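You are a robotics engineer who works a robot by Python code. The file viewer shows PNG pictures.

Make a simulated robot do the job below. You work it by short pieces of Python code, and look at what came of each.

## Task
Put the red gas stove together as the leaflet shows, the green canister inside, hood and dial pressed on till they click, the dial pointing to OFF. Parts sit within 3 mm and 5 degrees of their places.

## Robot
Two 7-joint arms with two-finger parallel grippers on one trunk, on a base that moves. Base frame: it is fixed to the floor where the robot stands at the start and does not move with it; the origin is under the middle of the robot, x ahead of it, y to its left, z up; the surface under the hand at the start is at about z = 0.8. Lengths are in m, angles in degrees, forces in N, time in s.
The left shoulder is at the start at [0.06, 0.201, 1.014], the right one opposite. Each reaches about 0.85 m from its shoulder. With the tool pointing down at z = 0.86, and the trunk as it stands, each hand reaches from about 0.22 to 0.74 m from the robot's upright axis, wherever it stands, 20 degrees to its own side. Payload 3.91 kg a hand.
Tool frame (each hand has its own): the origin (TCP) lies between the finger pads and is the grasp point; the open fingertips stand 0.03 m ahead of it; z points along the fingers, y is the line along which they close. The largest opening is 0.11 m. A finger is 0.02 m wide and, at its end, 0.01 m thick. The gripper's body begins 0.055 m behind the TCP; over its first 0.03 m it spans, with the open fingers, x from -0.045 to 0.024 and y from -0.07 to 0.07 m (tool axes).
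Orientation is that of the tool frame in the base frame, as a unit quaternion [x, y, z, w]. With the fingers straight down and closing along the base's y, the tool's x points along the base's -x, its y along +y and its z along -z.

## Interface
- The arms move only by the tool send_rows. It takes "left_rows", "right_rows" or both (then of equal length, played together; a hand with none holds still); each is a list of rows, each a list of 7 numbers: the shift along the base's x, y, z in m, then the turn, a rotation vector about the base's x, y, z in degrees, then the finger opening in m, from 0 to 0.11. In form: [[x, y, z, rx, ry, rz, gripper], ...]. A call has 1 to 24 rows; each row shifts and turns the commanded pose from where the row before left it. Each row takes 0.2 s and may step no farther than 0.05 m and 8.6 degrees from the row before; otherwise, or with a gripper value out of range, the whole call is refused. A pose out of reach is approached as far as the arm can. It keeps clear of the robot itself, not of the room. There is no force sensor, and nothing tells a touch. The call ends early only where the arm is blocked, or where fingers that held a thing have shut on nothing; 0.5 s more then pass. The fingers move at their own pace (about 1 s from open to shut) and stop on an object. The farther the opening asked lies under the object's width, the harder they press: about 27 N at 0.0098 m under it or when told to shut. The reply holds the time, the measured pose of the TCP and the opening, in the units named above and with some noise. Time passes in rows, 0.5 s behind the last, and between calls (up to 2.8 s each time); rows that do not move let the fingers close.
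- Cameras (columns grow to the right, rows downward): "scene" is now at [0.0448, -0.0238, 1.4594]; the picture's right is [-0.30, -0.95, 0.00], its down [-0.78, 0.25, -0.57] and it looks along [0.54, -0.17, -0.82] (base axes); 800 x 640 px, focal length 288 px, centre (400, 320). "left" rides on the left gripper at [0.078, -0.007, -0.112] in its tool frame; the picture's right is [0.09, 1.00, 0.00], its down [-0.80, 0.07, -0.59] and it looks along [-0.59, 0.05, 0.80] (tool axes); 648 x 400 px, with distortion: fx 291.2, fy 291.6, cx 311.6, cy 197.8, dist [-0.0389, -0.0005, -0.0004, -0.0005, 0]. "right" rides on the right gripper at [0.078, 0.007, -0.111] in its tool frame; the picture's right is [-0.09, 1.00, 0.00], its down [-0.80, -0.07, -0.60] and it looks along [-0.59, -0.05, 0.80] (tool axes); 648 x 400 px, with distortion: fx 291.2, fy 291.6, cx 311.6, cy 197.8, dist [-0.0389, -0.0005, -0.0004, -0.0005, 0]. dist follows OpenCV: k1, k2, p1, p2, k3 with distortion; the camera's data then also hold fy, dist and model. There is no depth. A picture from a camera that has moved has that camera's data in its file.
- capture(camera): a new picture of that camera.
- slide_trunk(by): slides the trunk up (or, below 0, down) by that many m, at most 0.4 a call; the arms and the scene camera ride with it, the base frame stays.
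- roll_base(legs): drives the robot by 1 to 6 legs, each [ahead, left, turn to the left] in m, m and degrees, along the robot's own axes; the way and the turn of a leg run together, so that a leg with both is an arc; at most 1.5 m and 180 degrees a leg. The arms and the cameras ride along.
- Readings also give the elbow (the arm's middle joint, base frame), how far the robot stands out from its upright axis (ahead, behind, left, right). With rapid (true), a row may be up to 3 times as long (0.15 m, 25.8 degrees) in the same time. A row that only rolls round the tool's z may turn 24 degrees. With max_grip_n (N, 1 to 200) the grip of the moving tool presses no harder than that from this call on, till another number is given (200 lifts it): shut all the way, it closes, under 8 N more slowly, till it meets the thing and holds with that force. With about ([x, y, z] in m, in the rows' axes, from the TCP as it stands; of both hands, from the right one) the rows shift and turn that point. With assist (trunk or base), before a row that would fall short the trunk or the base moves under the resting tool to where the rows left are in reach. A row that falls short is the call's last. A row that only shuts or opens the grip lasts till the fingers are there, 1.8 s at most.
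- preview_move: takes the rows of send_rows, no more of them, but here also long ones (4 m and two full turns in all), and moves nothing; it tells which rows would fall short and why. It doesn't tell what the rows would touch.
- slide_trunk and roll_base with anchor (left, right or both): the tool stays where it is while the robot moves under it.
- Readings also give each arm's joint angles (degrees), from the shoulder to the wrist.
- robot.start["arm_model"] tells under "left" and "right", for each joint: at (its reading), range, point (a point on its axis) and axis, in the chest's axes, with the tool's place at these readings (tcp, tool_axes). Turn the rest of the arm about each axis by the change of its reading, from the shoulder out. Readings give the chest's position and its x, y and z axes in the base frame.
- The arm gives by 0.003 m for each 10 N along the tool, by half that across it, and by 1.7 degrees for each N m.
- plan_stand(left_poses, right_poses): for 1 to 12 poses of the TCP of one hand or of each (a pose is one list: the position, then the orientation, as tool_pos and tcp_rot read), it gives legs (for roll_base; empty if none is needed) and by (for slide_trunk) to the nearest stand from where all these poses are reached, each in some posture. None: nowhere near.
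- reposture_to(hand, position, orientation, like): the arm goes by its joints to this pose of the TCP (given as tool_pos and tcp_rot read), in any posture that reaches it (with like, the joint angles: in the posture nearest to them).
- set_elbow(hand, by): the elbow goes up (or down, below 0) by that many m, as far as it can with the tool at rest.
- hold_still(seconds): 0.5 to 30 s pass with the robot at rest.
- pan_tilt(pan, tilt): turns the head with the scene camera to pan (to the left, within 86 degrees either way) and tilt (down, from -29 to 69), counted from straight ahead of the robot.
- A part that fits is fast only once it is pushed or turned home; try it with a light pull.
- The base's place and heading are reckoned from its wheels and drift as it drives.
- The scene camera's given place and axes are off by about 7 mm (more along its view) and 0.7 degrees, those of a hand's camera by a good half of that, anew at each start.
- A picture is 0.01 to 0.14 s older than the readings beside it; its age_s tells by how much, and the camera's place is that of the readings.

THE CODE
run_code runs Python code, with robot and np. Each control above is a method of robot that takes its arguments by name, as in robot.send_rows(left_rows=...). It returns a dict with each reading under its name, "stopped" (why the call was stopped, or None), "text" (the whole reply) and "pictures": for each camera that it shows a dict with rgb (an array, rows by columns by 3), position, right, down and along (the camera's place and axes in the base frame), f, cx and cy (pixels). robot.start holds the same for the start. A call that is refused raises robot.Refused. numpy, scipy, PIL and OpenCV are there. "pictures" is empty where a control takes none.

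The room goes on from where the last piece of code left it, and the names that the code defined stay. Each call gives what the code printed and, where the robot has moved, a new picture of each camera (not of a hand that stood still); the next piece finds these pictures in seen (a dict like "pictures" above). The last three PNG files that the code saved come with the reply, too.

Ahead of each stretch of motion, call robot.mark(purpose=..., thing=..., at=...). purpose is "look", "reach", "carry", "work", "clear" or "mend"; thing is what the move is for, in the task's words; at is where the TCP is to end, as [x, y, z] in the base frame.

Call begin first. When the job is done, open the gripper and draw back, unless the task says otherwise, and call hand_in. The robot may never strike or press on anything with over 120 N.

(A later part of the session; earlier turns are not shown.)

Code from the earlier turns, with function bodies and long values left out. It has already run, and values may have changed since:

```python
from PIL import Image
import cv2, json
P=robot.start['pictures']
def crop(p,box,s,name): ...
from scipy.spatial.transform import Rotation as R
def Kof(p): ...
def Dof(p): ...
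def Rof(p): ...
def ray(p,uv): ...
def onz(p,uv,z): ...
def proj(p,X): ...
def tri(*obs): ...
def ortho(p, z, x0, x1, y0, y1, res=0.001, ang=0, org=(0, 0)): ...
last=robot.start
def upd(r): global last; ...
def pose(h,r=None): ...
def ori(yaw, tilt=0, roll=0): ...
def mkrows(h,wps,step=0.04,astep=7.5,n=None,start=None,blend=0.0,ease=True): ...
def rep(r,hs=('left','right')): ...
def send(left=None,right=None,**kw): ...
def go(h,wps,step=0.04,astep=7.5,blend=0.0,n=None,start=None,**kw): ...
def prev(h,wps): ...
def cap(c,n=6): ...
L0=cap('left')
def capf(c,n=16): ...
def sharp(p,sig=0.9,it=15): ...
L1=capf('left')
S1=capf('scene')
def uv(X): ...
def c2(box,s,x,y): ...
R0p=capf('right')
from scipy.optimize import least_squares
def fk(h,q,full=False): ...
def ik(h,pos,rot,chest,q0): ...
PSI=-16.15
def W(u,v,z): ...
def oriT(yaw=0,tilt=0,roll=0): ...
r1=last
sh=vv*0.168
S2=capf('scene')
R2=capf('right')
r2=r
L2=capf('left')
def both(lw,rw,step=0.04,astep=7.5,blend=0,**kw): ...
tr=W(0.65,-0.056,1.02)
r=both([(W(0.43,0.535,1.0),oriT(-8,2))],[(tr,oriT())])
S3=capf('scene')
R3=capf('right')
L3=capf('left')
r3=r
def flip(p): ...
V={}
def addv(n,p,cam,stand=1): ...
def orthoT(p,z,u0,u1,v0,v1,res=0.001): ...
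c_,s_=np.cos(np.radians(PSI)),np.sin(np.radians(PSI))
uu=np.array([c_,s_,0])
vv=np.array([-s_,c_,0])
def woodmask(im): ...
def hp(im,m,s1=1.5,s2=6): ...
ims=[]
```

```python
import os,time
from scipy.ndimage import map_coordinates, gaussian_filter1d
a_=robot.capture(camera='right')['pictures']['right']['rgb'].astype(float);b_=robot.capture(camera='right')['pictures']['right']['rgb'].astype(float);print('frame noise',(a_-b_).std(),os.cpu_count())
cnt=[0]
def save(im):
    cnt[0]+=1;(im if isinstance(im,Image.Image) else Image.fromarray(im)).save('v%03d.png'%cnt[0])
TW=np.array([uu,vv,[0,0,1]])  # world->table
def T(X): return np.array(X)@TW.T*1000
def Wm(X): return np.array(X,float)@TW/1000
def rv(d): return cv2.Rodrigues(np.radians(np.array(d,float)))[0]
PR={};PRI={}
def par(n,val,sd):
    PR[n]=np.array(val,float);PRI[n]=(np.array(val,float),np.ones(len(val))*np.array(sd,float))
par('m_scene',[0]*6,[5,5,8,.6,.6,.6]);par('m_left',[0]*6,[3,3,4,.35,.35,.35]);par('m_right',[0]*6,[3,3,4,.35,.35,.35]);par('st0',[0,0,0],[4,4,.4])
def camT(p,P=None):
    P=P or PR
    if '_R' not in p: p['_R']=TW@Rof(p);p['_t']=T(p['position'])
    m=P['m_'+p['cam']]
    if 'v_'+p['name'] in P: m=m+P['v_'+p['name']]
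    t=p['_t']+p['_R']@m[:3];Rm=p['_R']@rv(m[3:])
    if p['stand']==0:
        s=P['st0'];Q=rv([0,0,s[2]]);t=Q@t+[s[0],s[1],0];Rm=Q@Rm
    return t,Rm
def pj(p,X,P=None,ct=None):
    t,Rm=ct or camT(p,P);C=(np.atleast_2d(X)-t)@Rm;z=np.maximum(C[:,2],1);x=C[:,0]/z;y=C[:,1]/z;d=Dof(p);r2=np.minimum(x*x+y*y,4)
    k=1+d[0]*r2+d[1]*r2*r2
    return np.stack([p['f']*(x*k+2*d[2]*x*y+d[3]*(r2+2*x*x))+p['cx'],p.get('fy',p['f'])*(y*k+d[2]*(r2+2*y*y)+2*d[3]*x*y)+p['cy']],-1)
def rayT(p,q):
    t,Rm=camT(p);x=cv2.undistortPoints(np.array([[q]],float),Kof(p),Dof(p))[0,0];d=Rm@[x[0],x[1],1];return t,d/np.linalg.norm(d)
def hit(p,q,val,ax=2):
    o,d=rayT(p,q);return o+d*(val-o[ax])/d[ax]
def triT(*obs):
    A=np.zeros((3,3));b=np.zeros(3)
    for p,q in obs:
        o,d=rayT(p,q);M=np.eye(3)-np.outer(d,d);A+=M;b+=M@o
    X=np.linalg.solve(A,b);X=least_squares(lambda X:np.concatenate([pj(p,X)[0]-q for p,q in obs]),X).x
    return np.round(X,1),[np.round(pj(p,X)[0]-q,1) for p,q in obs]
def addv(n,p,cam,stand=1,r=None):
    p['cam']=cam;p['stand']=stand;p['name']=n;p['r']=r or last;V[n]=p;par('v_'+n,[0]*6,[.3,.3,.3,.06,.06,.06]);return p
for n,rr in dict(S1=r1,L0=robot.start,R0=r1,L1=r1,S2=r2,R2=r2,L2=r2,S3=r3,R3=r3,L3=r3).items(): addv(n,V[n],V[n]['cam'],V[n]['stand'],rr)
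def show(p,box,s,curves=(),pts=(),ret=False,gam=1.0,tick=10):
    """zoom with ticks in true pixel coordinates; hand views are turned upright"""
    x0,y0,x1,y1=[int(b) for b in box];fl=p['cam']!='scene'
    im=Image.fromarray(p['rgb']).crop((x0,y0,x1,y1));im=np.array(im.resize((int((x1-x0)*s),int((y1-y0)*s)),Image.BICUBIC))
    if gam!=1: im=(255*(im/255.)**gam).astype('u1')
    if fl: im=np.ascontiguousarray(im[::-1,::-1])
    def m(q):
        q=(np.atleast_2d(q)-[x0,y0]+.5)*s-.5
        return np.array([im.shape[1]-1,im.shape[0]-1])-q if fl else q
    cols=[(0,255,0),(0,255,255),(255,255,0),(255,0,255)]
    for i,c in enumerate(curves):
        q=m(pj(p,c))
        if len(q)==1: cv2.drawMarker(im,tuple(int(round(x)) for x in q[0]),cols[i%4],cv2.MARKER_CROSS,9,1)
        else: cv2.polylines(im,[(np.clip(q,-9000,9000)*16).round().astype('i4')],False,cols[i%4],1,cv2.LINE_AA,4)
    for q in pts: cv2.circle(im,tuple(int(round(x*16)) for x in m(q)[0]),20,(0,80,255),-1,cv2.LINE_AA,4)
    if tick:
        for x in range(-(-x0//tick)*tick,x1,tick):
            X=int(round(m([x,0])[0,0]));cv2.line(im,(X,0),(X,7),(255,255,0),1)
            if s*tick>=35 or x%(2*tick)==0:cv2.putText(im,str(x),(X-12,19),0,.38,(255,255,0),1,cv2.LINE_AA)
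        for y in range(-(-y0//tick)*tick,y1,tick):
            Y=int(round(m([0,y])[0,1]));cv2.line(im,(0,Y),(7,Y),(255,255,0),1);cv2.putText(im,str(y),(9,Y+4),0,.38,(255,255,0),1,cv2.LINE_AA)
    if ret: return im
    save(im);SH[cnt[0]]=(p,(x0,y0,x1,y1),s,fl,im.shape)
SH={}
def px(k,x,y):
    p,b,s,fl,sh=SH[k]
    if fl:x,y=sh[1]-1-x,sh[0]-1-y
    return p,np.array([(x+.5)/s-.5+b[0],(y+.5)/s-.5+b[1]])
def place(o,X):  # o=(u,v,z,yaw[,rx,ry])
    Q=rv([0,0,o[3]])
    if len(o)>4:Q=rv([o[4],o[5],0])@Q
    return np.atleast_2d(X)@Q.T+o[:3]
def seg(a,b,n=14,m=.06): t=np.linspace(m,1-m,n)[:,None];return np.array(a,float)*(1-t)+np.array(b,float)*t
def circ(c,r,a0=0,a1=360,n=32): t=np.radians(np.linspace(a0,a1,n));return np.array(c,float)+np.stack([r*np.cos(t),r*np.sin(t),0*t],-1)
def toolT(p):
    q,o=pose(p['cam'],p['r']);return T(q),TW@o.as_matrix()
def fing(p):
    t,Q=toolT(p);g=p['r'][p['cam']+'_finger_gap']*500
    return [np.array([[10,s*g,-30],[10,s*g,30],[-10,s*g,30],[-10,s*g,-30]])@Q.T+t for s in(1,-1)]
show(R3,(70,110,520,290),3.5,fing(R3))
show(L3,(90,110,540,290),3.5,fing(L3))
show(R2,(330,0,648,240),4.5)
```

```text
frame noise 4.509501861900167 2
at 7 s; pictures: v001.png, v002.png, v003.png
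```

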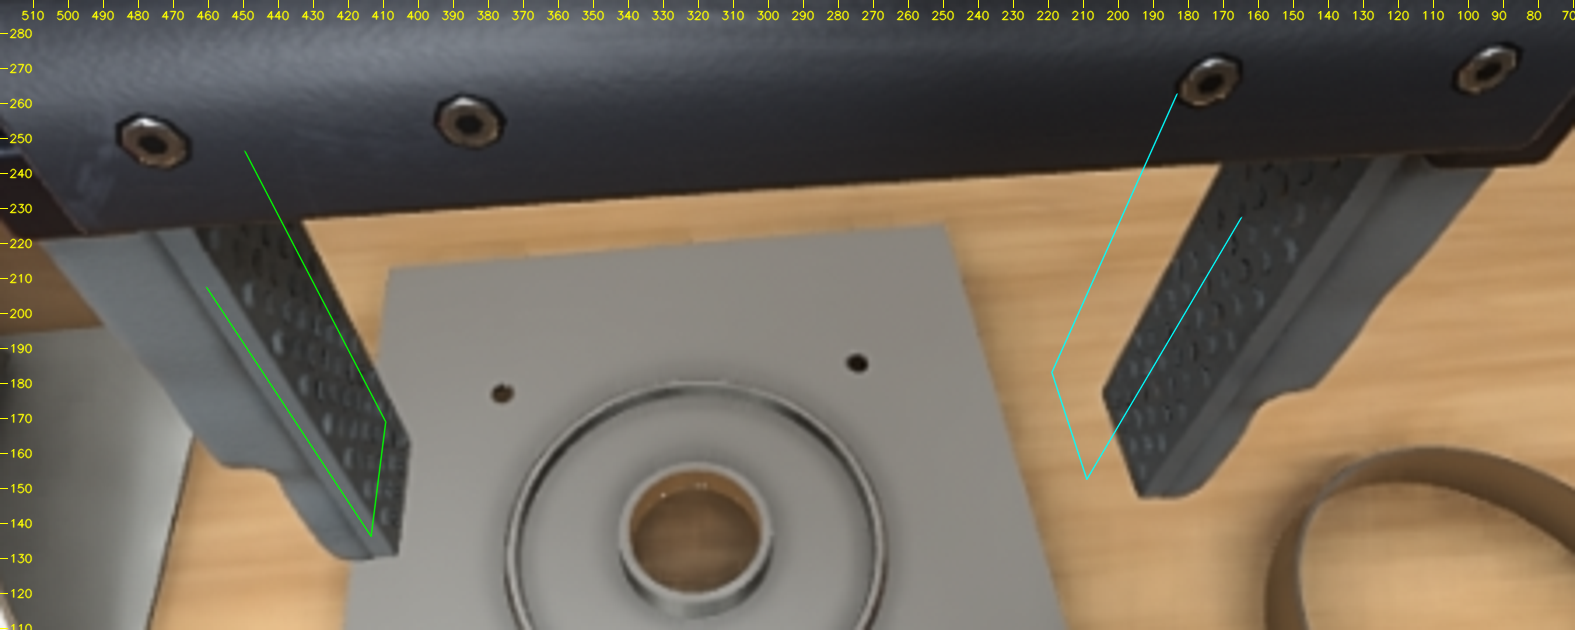

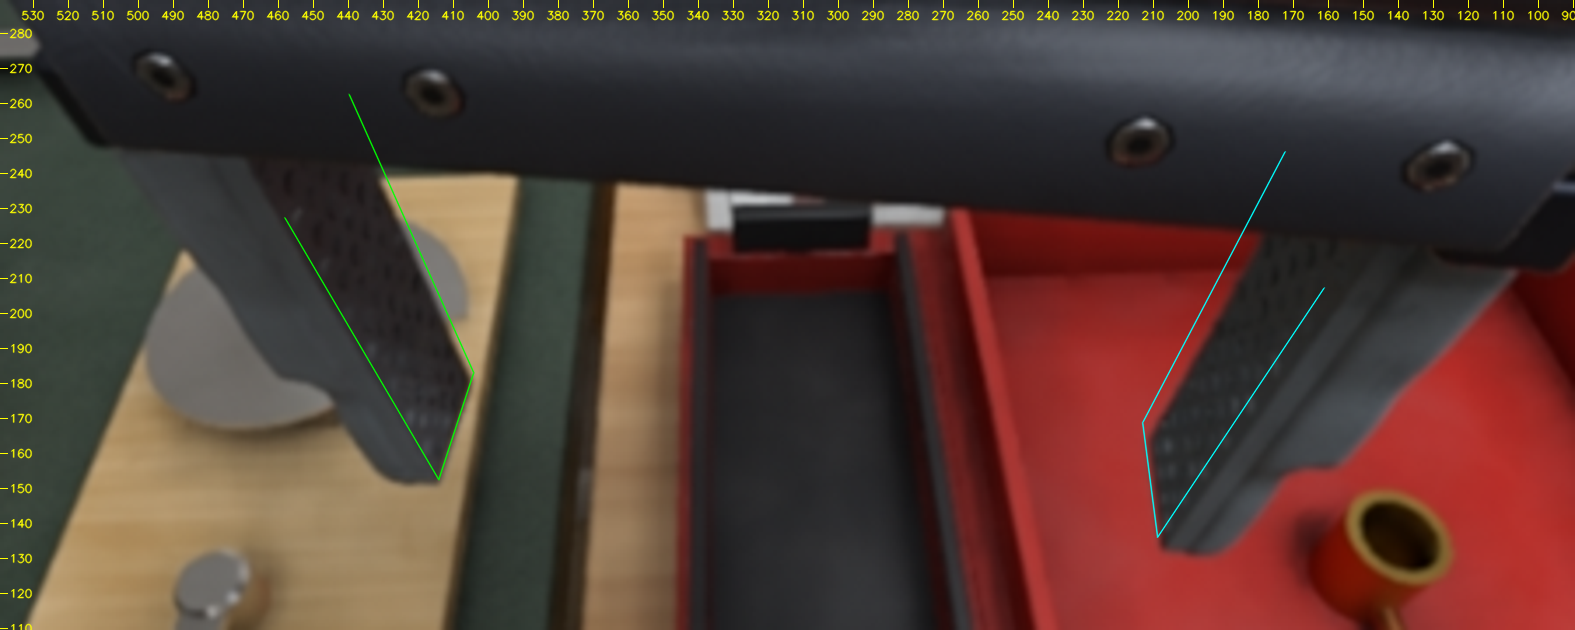

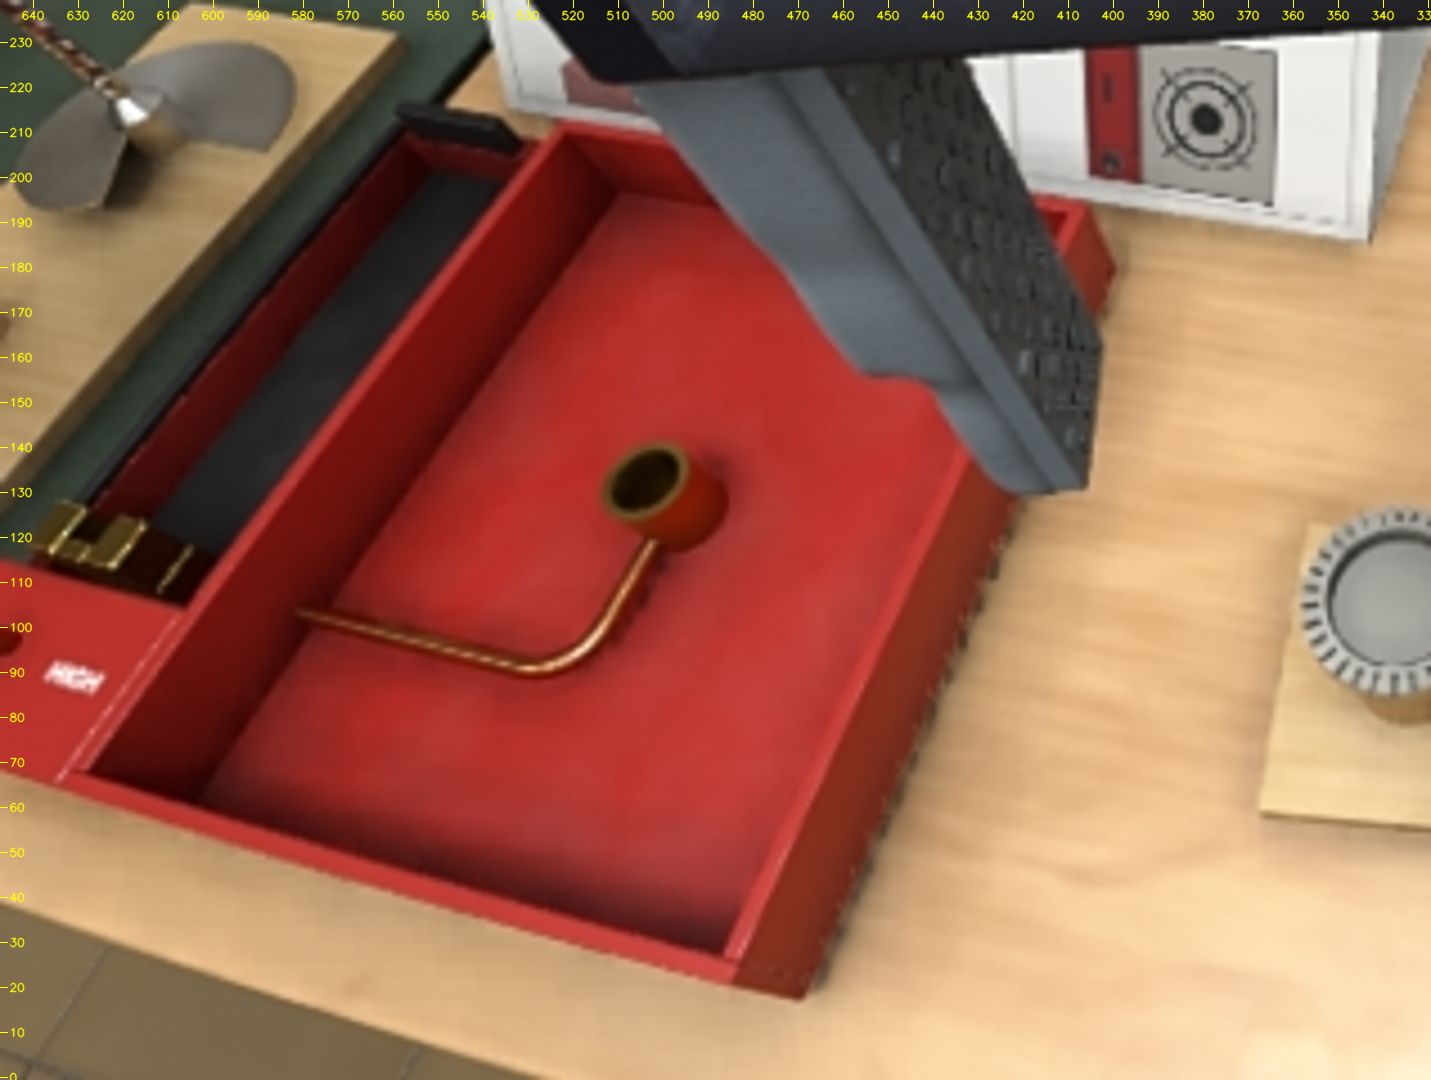

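```python
OBS={}  # key -> dict(view, f, q, n(optional), sd, deps)
def vdeps(p): return ['m_'+p['cam'],'v_'+p['name']]+(['st0'] if p['stand']==0 else [])
class Rec(dict):
    def __init__(s,d): s.d=d;s.used=set()
    def __getitem__(s,k): s.used.add(k);return s.d[k]
def addobs(key,p,f,q,n=None,sd=0.5):
    rc=Rec(PR);f(rc);q=np.atleast_2d(np.array(q,float))
    def res(P):
        e=pj(p,f(P),P)-q
        return (e.ravel() if n is None else (e*n).sum(1))/sd
    OBS[(p['name'],key)]=dict(res=res,deps=vdeps(p)+sorted(rc.used),q=q,sd=sd)
def solve(free=None,it=6,verbose=False,c=2.0):
    free=[k for k in (free or PR)];idx={};N=0
    for k in free: idx[k]=N;N+=len(PR[k])
    for _ in range(it):
        H=np.zeros((N,N));g=np.zeros(N)
        for k in free:
            m,s=PRI[k];i=np.arange(idx[k],idx[k]+len(m));H[i,i]+=1/s**2;g[i]+=(PR[k]-m)/s**2
        for key,o in OBS.items():
            d=[k for k in dict.fromkeys(o['deps']) if k in idx]
            if not d: continue
            r0=o['res'](PR);J=[];I=[]
            for k in d:
                for j in range(len(PR[k])):
                    PR[k][j]+=1e-3;J.append((o['res'](PR)-r0)/1e-3);PR[k][j]-=1e-3;I.append(idx[k]+j)
            J=np.array(J).T;w=1/np.sqrt(1+(r0/c)**2) if _<it//2 else 1/(1+(r0/c)**2)
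            H[np.ix_(I,I)]+=J.T@(J*w[:,None]);g[I]+=J.T@(w*r0)
        dx=-np.linalg.solve(H,g)
        for k in free: PR[k]=PR[k]+dx[idx[k]:idx[k]+len(PR[k])]
    sd=np.sqrt(np.diag(np.linalg.inv(H)))
    for k in free: SD[k]=sd[idx[k]:idx[k]+len(PR[k])]
SD={}
def pp(*ks):
    for k in ks: print(k,np.round(PR[k],2),'+-',np.round(SD.get(k,0),2))
def resid(th=0.6,view=None):
    for k,o in OBS.items():
        if view and k[0] not in view: continue
        r=o['res'](PR)*o['sd']
        if np.sqrt((r**2).mean())>th: print(k,len(r),'mean %.2f rms %.2f'%(r.mean(),np.sqrt((r**2).mean())))
# gripper features (in the tool frame; independent of the view's own noise)
par('fing',[10,-10,30,0],[.3,.3,.5,.3]);par('scr',[24,-62,25,40],[10,10,20,20])
def gripobs(p,k,tips,scr,edge):
    t,Q=toolT(p);camT(p);g=p['r'][p['cam']+'_finger_gap']*500
    pp_=dict(p);pp_['name']='g'+p['name']
    def f(P):
        a,b,z,e=P['fing'];return np.array([[a,g+e,z],[b,g+e,z],[a,-g-e,z],[b,-g-e,z]])@Q.T+t
    def f2(P):
        x,z,a,b=P['scr'];return np.array([[x,b,z],[x,a,z],[x,-a,z],[x,-b,z]])@Q.T+t
    addobs('tips',pp_,f,[px(k,*q)[1] for q in tips],sd=0.5);addobs('scr',pp_,f2,[px(k,*q)[1] for q in scr],sd=0.5)
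    print((p['_t']-t)@Q)
gripobs(R3,1,[(398,555),(410,443),(1139,497),(1102,393)],[(153,143),(469,123),(1210,82),(1487,69)],None)
gripobs(L3,2,[(440,484),(472,379),(1160,549),(1148,438)],[(163,77),(434,94),(1139,143),(1438,167)],None)
solve();pp('m_left','m_right','fing','scr');resid(0)
for p in(R2,R0p,L1,L0):
    t,Q=toolT(p);camT(p);print(p['name'],(p['_t']-t)@Q)
show(S2,(205,265,385,390),8)
show(S2,(400,225,610,370),7)
show(R2,(150,30,380,250),5)
```

```text
[  79.0614    6.7353 -111.1296]
[  79.0768   -6.4258 -111.0592]
m_left [ 0.28  2.37  0.89  0.32  0.08 -0.52] +- [0.33 0.74 0.94 0.24 0.13 0.08]
m_right [ 5.84  1.04  4.86 -0.48  0.09 -0.16] +- [0.57 0.72 0.92 0.24 0.19 0.08]
fing [ 9.61 -9.56 29.99  0.21] +- [0.24 0.24 0.49 0.28]
scr [ 23.23 -62.66  25.01  45.62] +- [1.36 1.35 0.63 1.14]
('gR3', 'tips') 8 mean 0.06 rms 0.33
('gR3', 'scr') 8 mean -0.01 rms 0.13
('gL3', 'tips') 8 mean 0.02 rms 0.29
('gL3', 'scr') 8 mean -0.01 rms 0.14
R2 [  78.9257    6.1631 -110.6129]
R0 [  77.6114    5.5206 -112.1114]
L1 [  79.8529   -7.8533 -111.2834]
L0 [  78.087    -6.5562 -111.1   ]
at 7 s; pictures: v004.png, v005.png, v006.png
```

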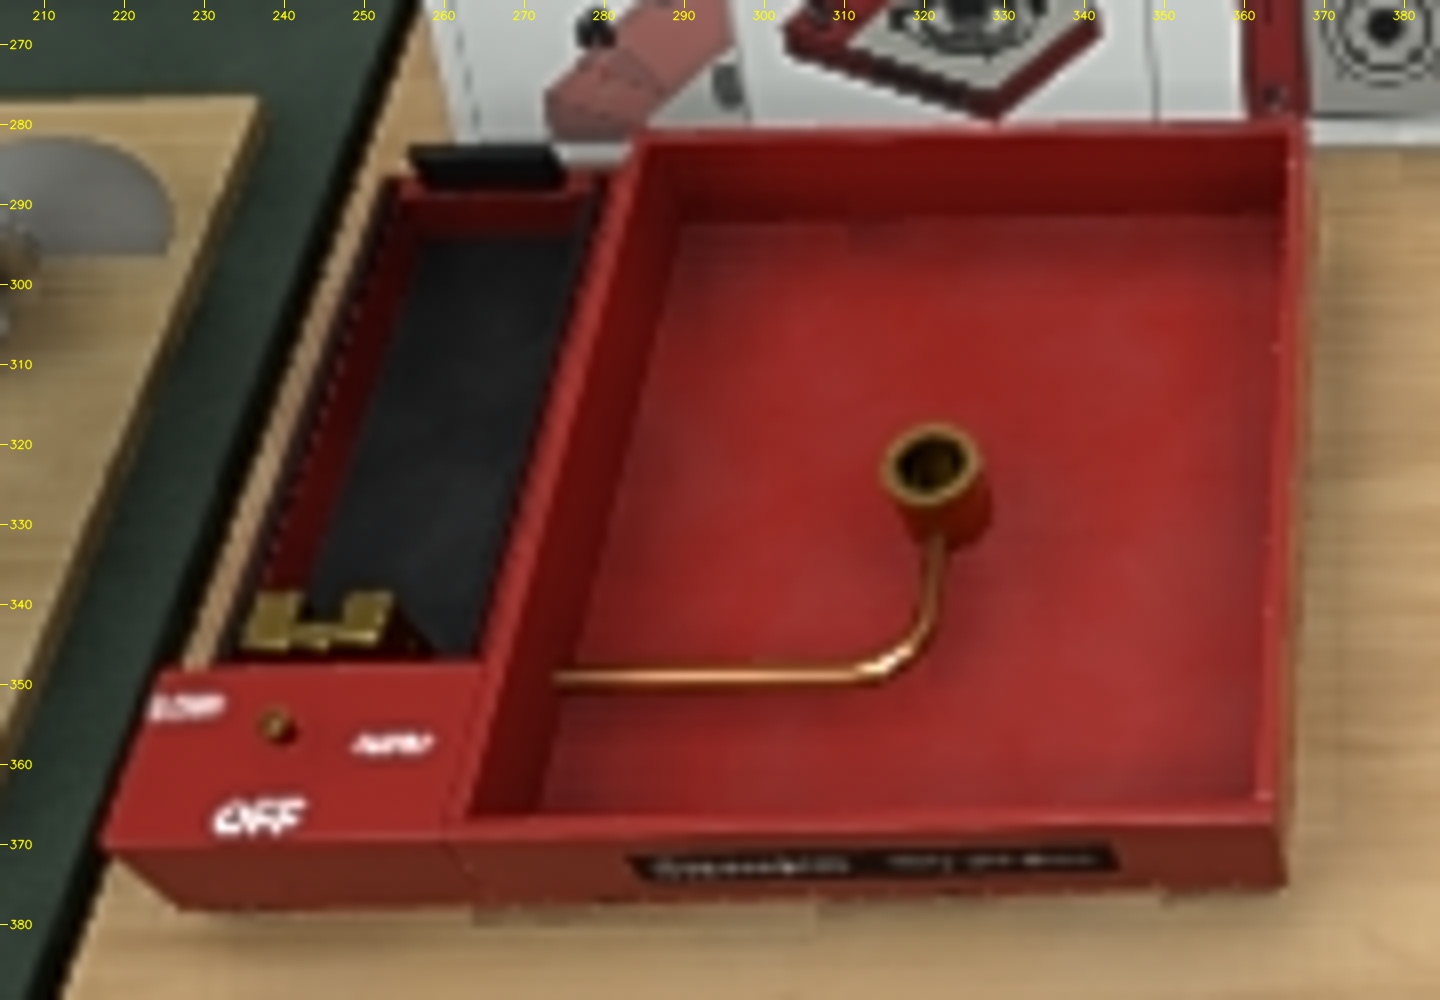

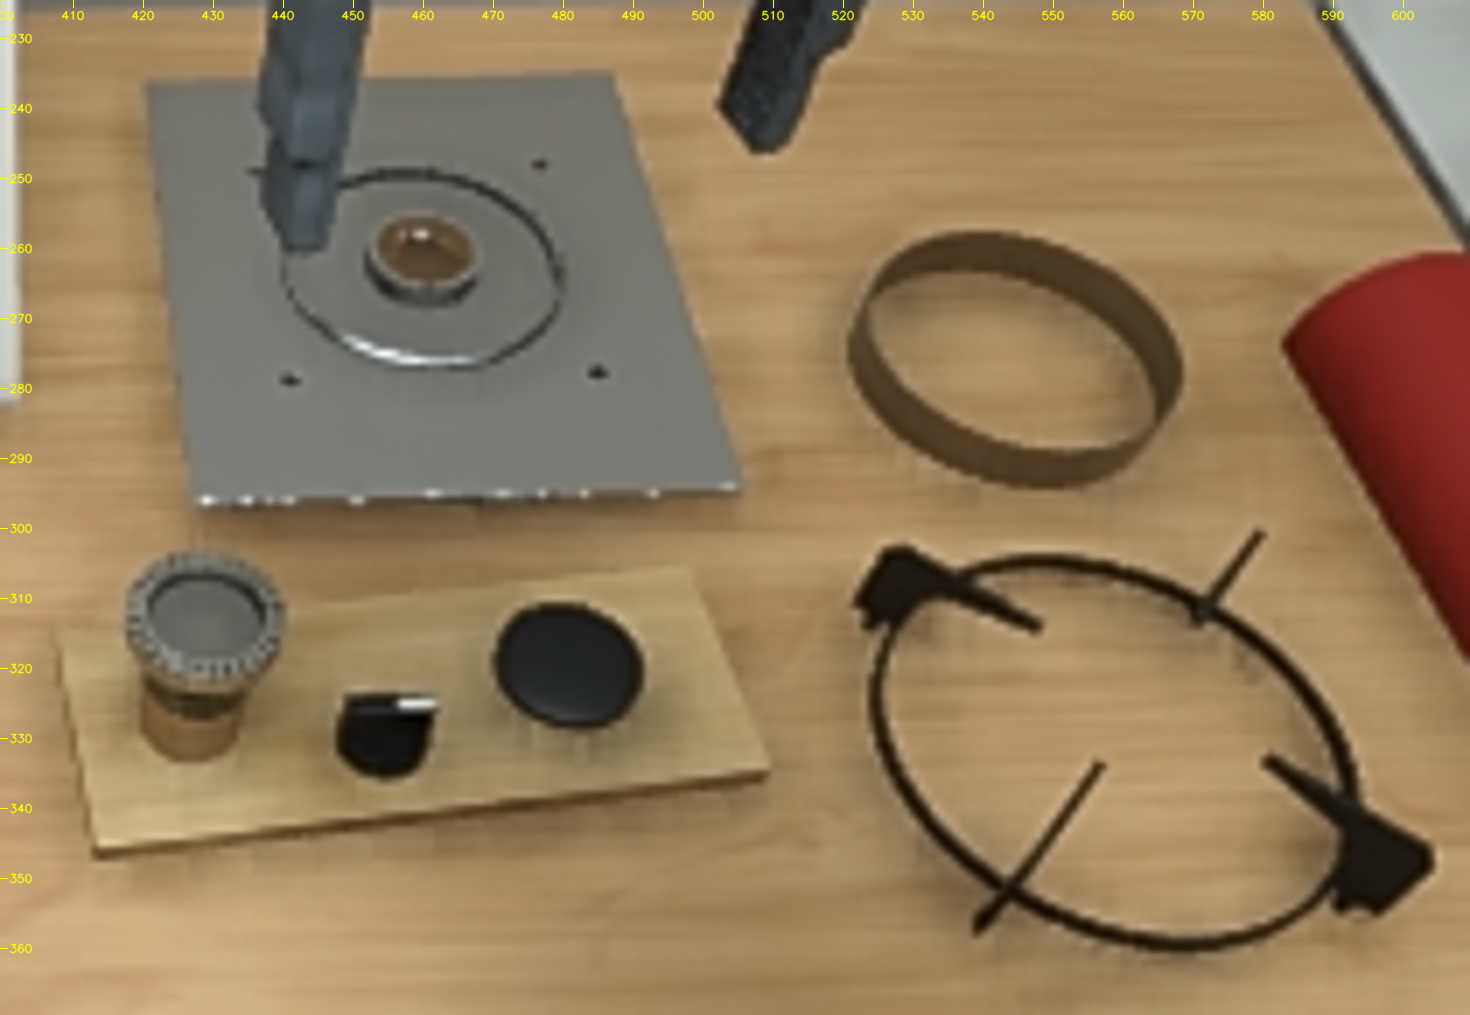

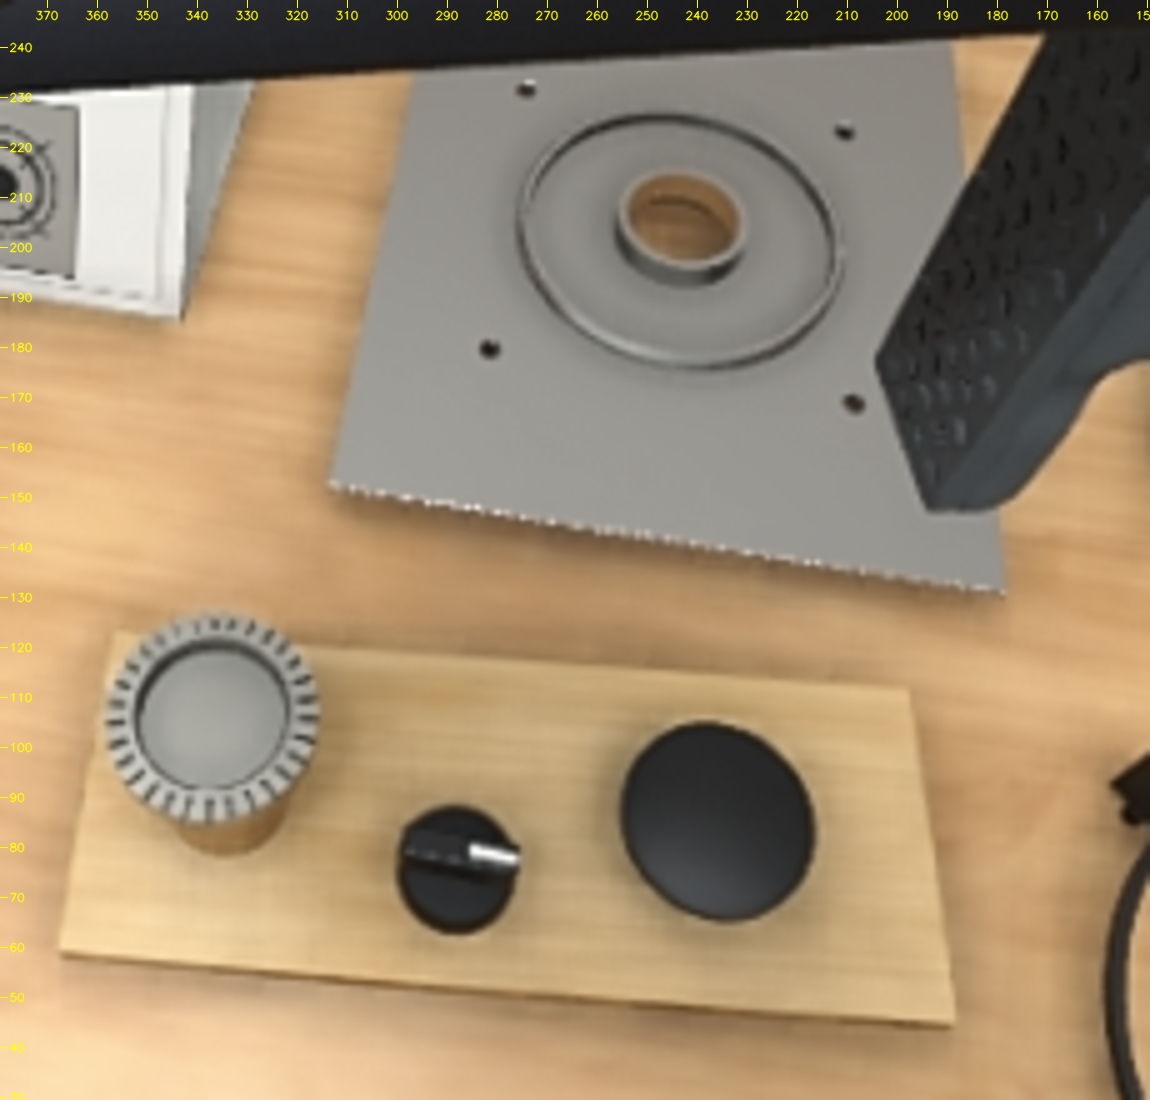

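```python
print(P['right']['position'],R0p['position'],P['right']['along'],R0p['along'],P['right']['right'],R0p['right'])
print(S2['position'],S3['position'],S2['along'],S3['along'],P['scene']['position'],S1['position'])
def nomcam(h):
    s=1 if h=='right' else -1;Z=rv([0,0,5*s]);a=np.radians(36.45)
    M=np.array([[0,1,0],[-np.cos(a),0,-np.sin(a)],[-np.sin(a),0,np.cos(a)]]).T
    return Z@np.array([78.6,0,-111.5]),Z@M
for p in(R3,R2,R0p,L3,L2,L1,L0):
    q,o=pose(p['cam'],p['r']);Q=TW@o.as_matrix();camT(p);tc,Rc=nomcam(p['cam'])
    print(p['name'],(p['_t']-T(q))@Q-tc,R.from_matrix(Q.T@p['_R']@Rc.T).as_rotvec(degrees=True))
def toolT(p):
    camT(p);tc,Rc=nomcam(p['cam']);Q=p['_R']@Rc.T;return p['_t']-Q@tc,Q
gripobs(R3,1,[(398,555),(410,443),(1139,497),(1102,393)],[(153,143),(469,123),(1210,82),(1487,69)],None)
gripobs(L3,2,[(440,484),(472,379),(1160,549),(1148,438)],[(163,77),(434,94),(1139,143),(1438,167)],None)
def fpx(box,s,x,y): return np.array([647,399])-c2(box,s,x,y)
def point(name,obs,sd=0.6):
    X=triT(*obs)[0];par('p_'+name,X,100)
    for p,q in obs: addobs(name,p,lambda P,k='p_'+name:P[k],q,sd=sd)
cR3=lambda x,y:(R3,fpx((170,150),4,x,y));cR0=lambda x,y:(R0p,fpx((160,150),5,x,y));cR0c=lambda x,y:(R0p,fpx((360,180),5,x,y))
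cL3=lambda x,y:(L3,fpx((220,150),3.6,x,y));cL0=lambda x,y:(L0,fpx((90,150),5,x,y));cS1=lambda x,y:(S1,np.array(c2((135,245),6.5,x,y)));cS1b=lambda x,y:(S1,np.array(c2((450,245),7,x,y)))
point('hFL',[cR3(391,722),px(6,489,349),px(5,290,380),cR0(608,280)],.4)
point('hFR',[cR3(899,668),px(6,853,403),px(5,597,372),cR0(951,329)],.4)
point('hBL',[cR3(406,290),px(6,526,91)],.4)
point('hBR',[cR3(811,255),px(6,844,132),px(5,540,164),cR0(997,76)],.4)
point('pFR',[cR3(1162,935),px(6,1007,595),px(5,743,491),cR0(1061,512)])
point('pFL',[px(6,328,484),px(5,192,501),cR0(431,409)])
point('pBL',[cR3(277,148),px(5,146,84)]);point('pBR',[cR3(912,96),px(5,613,72)])
point('bFL',[px(6,59,952),px(5,95,850),cR0(88,831)]);point('bFR',[px(6,955,1024),px(5,769,770),cR0(928,910)]);point('bBR',[px(6,908,689),px(5,689,566),cR0(946,598)])
point('burn',[px(6,212,716),px(5,205,615),cR0(194,604)])
point('sock',[px(3,645,481),px(4,931,464),cL3(1035,410),cL0(843,340),cS1(794,512)],.4)
point('tFR',[px(3,731,983),px(4,1279,816),cL0(968,836),cS1(1024,806)])
point('tFRi',[px(3,722,957),cL0(954,808)])
point('tFLi',[px(3,88,770),px(4,466,817),cL0(303,529),cS1(356,800)])
point('tBR',[px(3,1089,203),px(4,1306,117),cL0(1298,130),cS1(1136,230)])
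point('tBLi',[px(3,570,134),px(4,650,143),cS1(596,250)])
point('tFRb',[px(3,804,999),px(4,1288,886),cL0(988,883),cS1(1057,856)])
point('cFL',[px(4,100,847),cL0(48,440),cS1(60,822)]);point('cBL',[px(4,161,670),cL0(174,304),cS1(130,677),cL3(283,747)])
point('HIGH',[px(4,393,743),cL0(286,438),cS1(306,740),cL3(636,867),px(3,74,678)])
point('hoodBL',[px(5,1281,343),cS1b(568,210),cR0c(793,290)])
point('fin1',[px(5,1100,765),cS1b(293,631),cR0c(298,898)]);point('fin2',[px(5,1260,534),cS1b(490,400),cR0c(645,575)])
t0=time.time();solve();print(time.time()-t0);pp('m_left','m_right','m_scene','st0','fing');resid(0.7)
pp(*[k for k in PR if k.startswith('p_') or k.startswith('v_')])
```

```text
[ 0.2885 -0.2459  1.2673] [ 0.2888 -0.2457  1.2678] [ 0.5921 -0.053  -0.8042] [ 0.5913 -0.0529 -0.8047] [ 0.0887  0.996  -0.0004] [ 0.0886  0.996  -0.0005]
[0.0923 0.1369 1.4594] [0.0931 0.136  1.4594] [ 0.5431 -0.1733 -0.8216] [ 0.5426 -0.1729 -0.822 ] [ 0.0448 -0.0238  1.4594] [ 0.0452 -0.0233  1.4594]
R3 [ 0.7605 -0.1152  0.3704] [-0.127  -0.1529 -0.0642]
R2 [ 0.6248 -0.6873  0.8871] [-0.1404 -0.0981 -0.0191]
R0 [-0.6895 -1.3299 -0.6114] [-0.0929  0.0348 -0.0307]
L3 [0.7759 0.4247 0.4408] [ 0.1512 -0.1954  0.0703]
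L2 [ 0.472  -0.4056 -1.1013] [ 0.0032 -0.0929  0.0259]
L1 [ 1.5519 -1.0029  0.2166] [-0.048  -0.1286  0.0171]
L0 [-0.2139  0.2943  0.4   ] [-0.0278  0.0079 -0.1541]
[  78.3009    6.8504 -111.5   ]
[  78.3009   -6.8504 -111.5   ]
0.389554500579834
m_left [ 0.75  1.85  0.71  0.23 -0.1  -0.56] +- [0.21 0.57 0.92 0.17 0.09 0.07]
m_right [ 5.75  0.66  4.64 -0.46  0.21 -0.15] +- [0.29 0.53 0.9  0.15 0.09 0.06]
m_scene [-4.68  1.36  5.    0.13  0.05 -0.52] +- [2.18 3.   1.38 0.23 0.15 0.12]
st0 [ 1.12  2.51 -0.01] +- [0.73 1.05 0.09]
fing [ 9.62 -9.57 29.95  0.24] +- [0.24 0.24 0.49 0.28]
('S1', 'tFR') 2 mean -0.69 rms 0.73
v_S1 [-0.02  0.01 -0.   -0.01 -0.01 -0.01] +- [0.29 0.29 0.3  0.05 0.05 0.06]
v_L0 [-0.04 -0.   -0.02 -0.01 -0.02  0.  ] +- [0.29 0.29 0.3  0.06 0.06 0.06]
v_R0 [0.03 0.   0.03 0.   0.01 0.01] +- [0.29 0.29 0.29 0.05 0.05 0.06]
v_L1 [0. 0. 0. 0. 0. 0.] +- [0.3  0.3  0.3  0.06 0.06 0.06]
v_S2 [-0.   -0.    0.01  0.01  0.01  0.  ] +- [0.29 0.29 0.3  0.05 0.05 0.06]
v_R2 [-0.01 -0.01 -0.03  0.   -0.   -0.02] +- [0.29 0.29 0.29 0.05 0.05 0.05]
v_L2 [0. 0. 0. 0. 0. 0.] +- [0.3  0.3  0.3  0.06 0.06 0.06]
v_S3 [0. 0. 0. 0. 0. 0.] +- [0.3  0.3  0.3  0.06 0.06 0.06]
v_R3 [-0.03 -0.03  0.04  0.01 -0.01 -0.  ] +- [0.29 0.29 0.3  0.06 0.06 0.06]
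v_L3 [ 0.03  0.04 -0.03 -0.01  0.01 -0.01] +- [0.3  0.29 0.3  0.06 0.06 0.06]
p_hFL [652.89  21.39 809.12] +- [1.05 0.65 2.01]
p_hFR [ 655.22 -112.59  809.63] +- [1.1  0.78 2.16]
p_hBL [786.56  23.43 809.77] +- [2.9  0.95 3.91]
p_hBR [ 788.42 -110.25  810.31] +- [2.34 0.98 3.09]
p_pFR [ 588.52 -162.73  808.79] +- [0.99 0.95 2.1 ]
p_pFL [586.84  68.91 806.55] +- [2.01 1.1  3.4 ]
p_pBL [851.52  72.95 809.55] +- [4.16 1.67 4.58]
p_pBR [ 858.82 -159.9   806.48] +- [ 9.54  3.98 10.26]
p_bFL [421.7  116.   807.67] +- [1.05 1.12 2.81]
p_bFR [ 452.11 -140.35  806.8 ] +- [1.23 1.07 3.2 ]
p_bBR [ 549.27 -129.09  808.97] +- [1.85 1.11 3.56]
p_burn [475.09  77.77 878.08] +- [1.15 0.94 2.49]
p_sock [474.2  352.85 841.43] +- [0.81 0.62 1.25]
p_tFR [341.79 233.64 855.96] +- [0.89 1.11 2.37]
p_tFRi [347.26 240.72 854.78] +- [0.92 1.66 3.55]
p_tFLi [345.92 464.4  854.58] +- [0.97 1.81 2.24]
p_tBR [611.66 237.95 853.27] +- [2.88 1.57 3.7 ]
p_tBLi [602.73 465.18 854.08] +- [2.41 2.68 3.23]
p_tFRb [341.7  234.66 808.36] +- [0.97 1.14 2.61]
p_cFL [338.2  563.17 855.61] +- [1.41 2.99 3.32]
p_cBL [394.19 563.13 857.5 ] +- [0.82 0.72 1.87]
p_HIGH [368.45 489.71 856.94] +- [0.77 0.59 1.39]
p_hoodBL [ 670.07 -421.86  806.31] +- [6.47 5.69 8.56]
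p_fin1 [ 427.94 -240.4   847.48] +- [1.48 1.51 3.98]
p_fin2 [ 532.97 -338.44  845.83] +- [2.97 3.06 5.63]
at 7 s; pictures: none, as the robot has not moved
```

```python
def gmask(p):
    if '_m' in p: return p['_m']
    m=np.zeros(p['rgb'].shape[:2],'u1')
    if p['cam']!='scene':
        t,Q=toolT(p);g=p['r'][p['cam']+'_finger_gap']*500
        for s in(1,-1):
            for blk in([[x,s*(g+y),z] for x in(-10.5,10.5) for y,z in((0,30),(10,30),(0,5),(12,5))],[[x,s*(g+y),z] for x in(-11,12) for y,z in((0,14),(17,14),(0,-55),(19,-55))]):
                cv2.fillConvexPoly(m,cv2.convexHull(pj(p,np.array(blk)@Q.T+t).round().astype('i4')),1)
        poly=[(0,400),(0,370),(35,300),(75,241),(525,220),(553,285),(548,305),(615,400)] if p['cam']=='right' else [(0,400),(0,365),(52,265),(92,212),(515,246),(548,305),(605,400)]
        cv2.fillPoly(m,[np.array(poly,'i4')],1);m=cv2.dilate(m,np.ones((9,9)))
    for poly in p.get('occ',[]): cv2.fillPoly(m,[np.array(poly,'i4')],1)
    m[:4]=1;m[-4:]=1;m[:,:4]=1;m[:,-4:]=1
    p['_m']=m;return m
def edges(p,key,f,w=2.0,ch=None,pol=0,thr=4,sd=0.5,minn=3):
    """ch: colour weights; pol: +1 if the channel rises toward the curve's right hand side seen from above (outward for a ccw circle)"""
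    X=f(PR);q=pj(p,X);tg=np.gradient(q,axis=0);tg/=np.linalg.norm(tg,axis=1)[:,None]+1e-9;n=np.stack([-tg[:,1],tg[:,0]],-1)
    im=p.get('flt',p['rgb']).astype('f4');m=gmask(p);H,Wd=m.shape
    s=np.arange(-w-1.5,w+1.51,.125);keep=[];qs=[]
    for i in range(len(q)):
        x,y=q[i]
        if not(0<=x<Wd-1 and 0<=y<H-1) or m[int(y+.5),int(x+.5)]: continue
        pts=(q[i]+s[:,None]*n[i]).astype('f4');pr=cv2.remap(im,pts[None,:,0],pts[None,:,1],cv2.INTER_CUBIC)[0]
        d=gaussian_filter1d(pr,3,axis=0,order=1)*8
        g=np.linalg.norm(d,axis=1)/1.7 if ch is None else (np.abs(d@ch) if pol==0 else pol*(d@ch))
        gg=g[12:-12];j=int(np.argmax(gg))
        if j in(0,len(gg)-1) or gg[j]<thr: continue
        j+=12;a=j;b=j
        while a>0 and g[a-1]>.6*g[j] and j-a<10:a-=1
        while b<len(g)-1 and g[b+1]>.6*g[j] and b-j<10:b+=1
        ww=g[a:b+1]-.6*g[j];keep.append(i);qs.append(q[i]+n[i]*(ww@s[a:b+1])/ww.sum())
    OBS.pop((p['name'],key),None)
    if len(keep)>=minn: addobs(key,p,lambda P:f(P)[keep],qs,n[keep],sd*max(1,np.sqrt(len(keep)/8)))
    return qs
def opts(p,pre=''): return [q for k,o in OBS.items() if k[0]==p['name'] and k[1].startswith(pre) for q in o['q']]
par('plate',[720.8,-44.5,809,.95],50);par('plateD',[134,116,66.9],10);par('collar',[24,20,12],10);par('bead',[63,3],5)
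par('body',[474.2,352.9,856,.6],50);par('bodyD',[134,118,128,112,210,80],10);par('sockD',[15,10,-15],10)
par('board',[485.5,-6.5,808,6.7],50);par('boardD',[49,129],10)
def rect(o,d,i,j,k,z=0):
    def f(P):
        a,b=P[d][i],P[d][j];c=[(-a,-b,z),(a,-b,z),(a,b,z),(-a,b,z)]
        return place(P[o],seg(c[k],c[(k+1)%4],20))
    return f   # k:0 right,1 back,2 left,3 front
RB=np.array([.7,0,-.7]);RG=np.array([.5,-.8,0]);LUM=np.ones(3)/3;GR=np.array([0,1.,0]);RD=np.array([1.,0,0])
for k in list(OBS):
    if k[1] in('hFL','hFR','hBL','hBR'):
        sg=np.array([-1 if k[1][1]=='F' else 1,1 if k[1][2]=='L' else -1,0])
        addobs(k[1],V[k[0]],lambda P,sg=sg:place(P['plate'],sg*P['plateD'][2]),OBS[k]['q'],sd=.3)
S1['occ']=[[(432,200),(456,200),(456,264),(432,264)]];S2['occ']=S1['occ']
for it in range(3):
    w=[2.5,1.5,1.2][it]
    for p in(R3,R2,R0p,S3,S1):
        for k in range(4):
            if k==3 and p is not R3: continue
            edges(p,'pl%d'%k,rect('plate','plateD',0,1,k),w,RB,1)
        edges(p,'colI',lambda P:place(P['plate'],circ([0,0,P['collar'][2]],P['collar'][1])),w,RB,-1)
    for p in(R2,R0p,L0,L3,S2,S1):
        edges(p,'sockO',lambda P:place(P['body'],circ([0,0,P['sockD'][2]],P['sockD'][0])),w,GR,-1,sd=.7)
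        edges(p,'sockI',lambda P:place(P['body'],circ([0,0,P['sockD'][2]],P['sockD'][1])),w,GR,1,sd=.7)
        for k in range(4): edges(p,'in%d'%k,rect('body','bodyD',2,3,k),w,RD,1,sd=.7,thr=8)
    for p in(R2,R0p): edges(p,'out3',rect('body','bodyD',0,1,3),w,GR,1)
    edges(L3,'out0',rect('body','bodyD',0,1,0),w,GR,1)
    for p in(R0p,S1,S2,L0): edges(p,'out1',rect('body','bodyD',0,1,1),w,GR,1,thr=20)
    for p in(L3,S1,S2,L0):
        edges(p,'conL',lambda P:place(P['body'],seg((-P['bodyD'][5]-18,P['bodyD'][4],0),(-P['bodyD'][0],P['bodyD'][4],0),8)),w,RG,-1)
        edges(p,'conB',lambda P:place(P['body'],seg((-P['bodyD'][5],125,0),(-P['bodyD'][5],200,0),10)),w,RD,-1)
    solve()
pp('m_left','m_right','m_scene','st0','plate','plateD','collar','body','bodyD','sockD');resid(.6)
show(R3,(175,0,450,235),4.5,[rect('plate','plateD',0,1,k)(PR) for k in range(4)]+[place(PR['plate'],circ([0,0,z],r)) for r,z in((PR['collar'][1],PR['collar'][2]),(24,PR['collar'][2]),(24,0))],opts(R3))
show(R2,(380,0,648,225),4.5,[rect('body','bodyD',i,i+1,k)(PR) for k in range(4) for i in(0,2)],opts(R2))
show(L3,(0,0,360,240),4,[rect('body','bodyD',i,i+1,k)(PR) for k in range(4) for i in(0,2)],opts(L3))
```

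```text
m_left [ 0.75  1.98  0.77  0.27 -0.12 -0.56] +- [0.18 0.46 0.91 0.11 0.07 0.06]
m_right [ 5.83  0.78  4.73 -0.42  0.19 -0.17] +- [0.23 0.43 0.89 0.09 0.07 0.05]
m_scene [-3.21  3.52  4.83  0.28 -0.02 -0.5 ] +- [1.42 1.9  1.19 0.13 0.1  0.09]
st0 [1.17 2.57 0.01] +- [0.6  0.77 0.06]
plate [720.81 -44.72 809.27   0.96] +- [0.86 0.47 1.22 0.09]
plateD [134.21 116.1   66.95] +- [0.4  0.27 0.19]
collar [24.   21.61 11.35] +- [10.    0.17  0.42]
body [474.23 352.82 855.63   0.48] +- [0.65 0.39 1.05 0.09]
bodyD [134.85 117.22 129.12 111.58 211.91  77.29] +- [0.24 0.41 0.25 0.17 0.59 0.34]
sockD [ 15.38  10.96 -13.15] +- [0.18 0.18 0.28]
('S1', 'tFR') 2 mean -0.84 rms 0.86
('S2', 'in1') 13 mean -0.25 rms 0.60
at 7 s; pictures: v007.png, v008.png, v009.png
```

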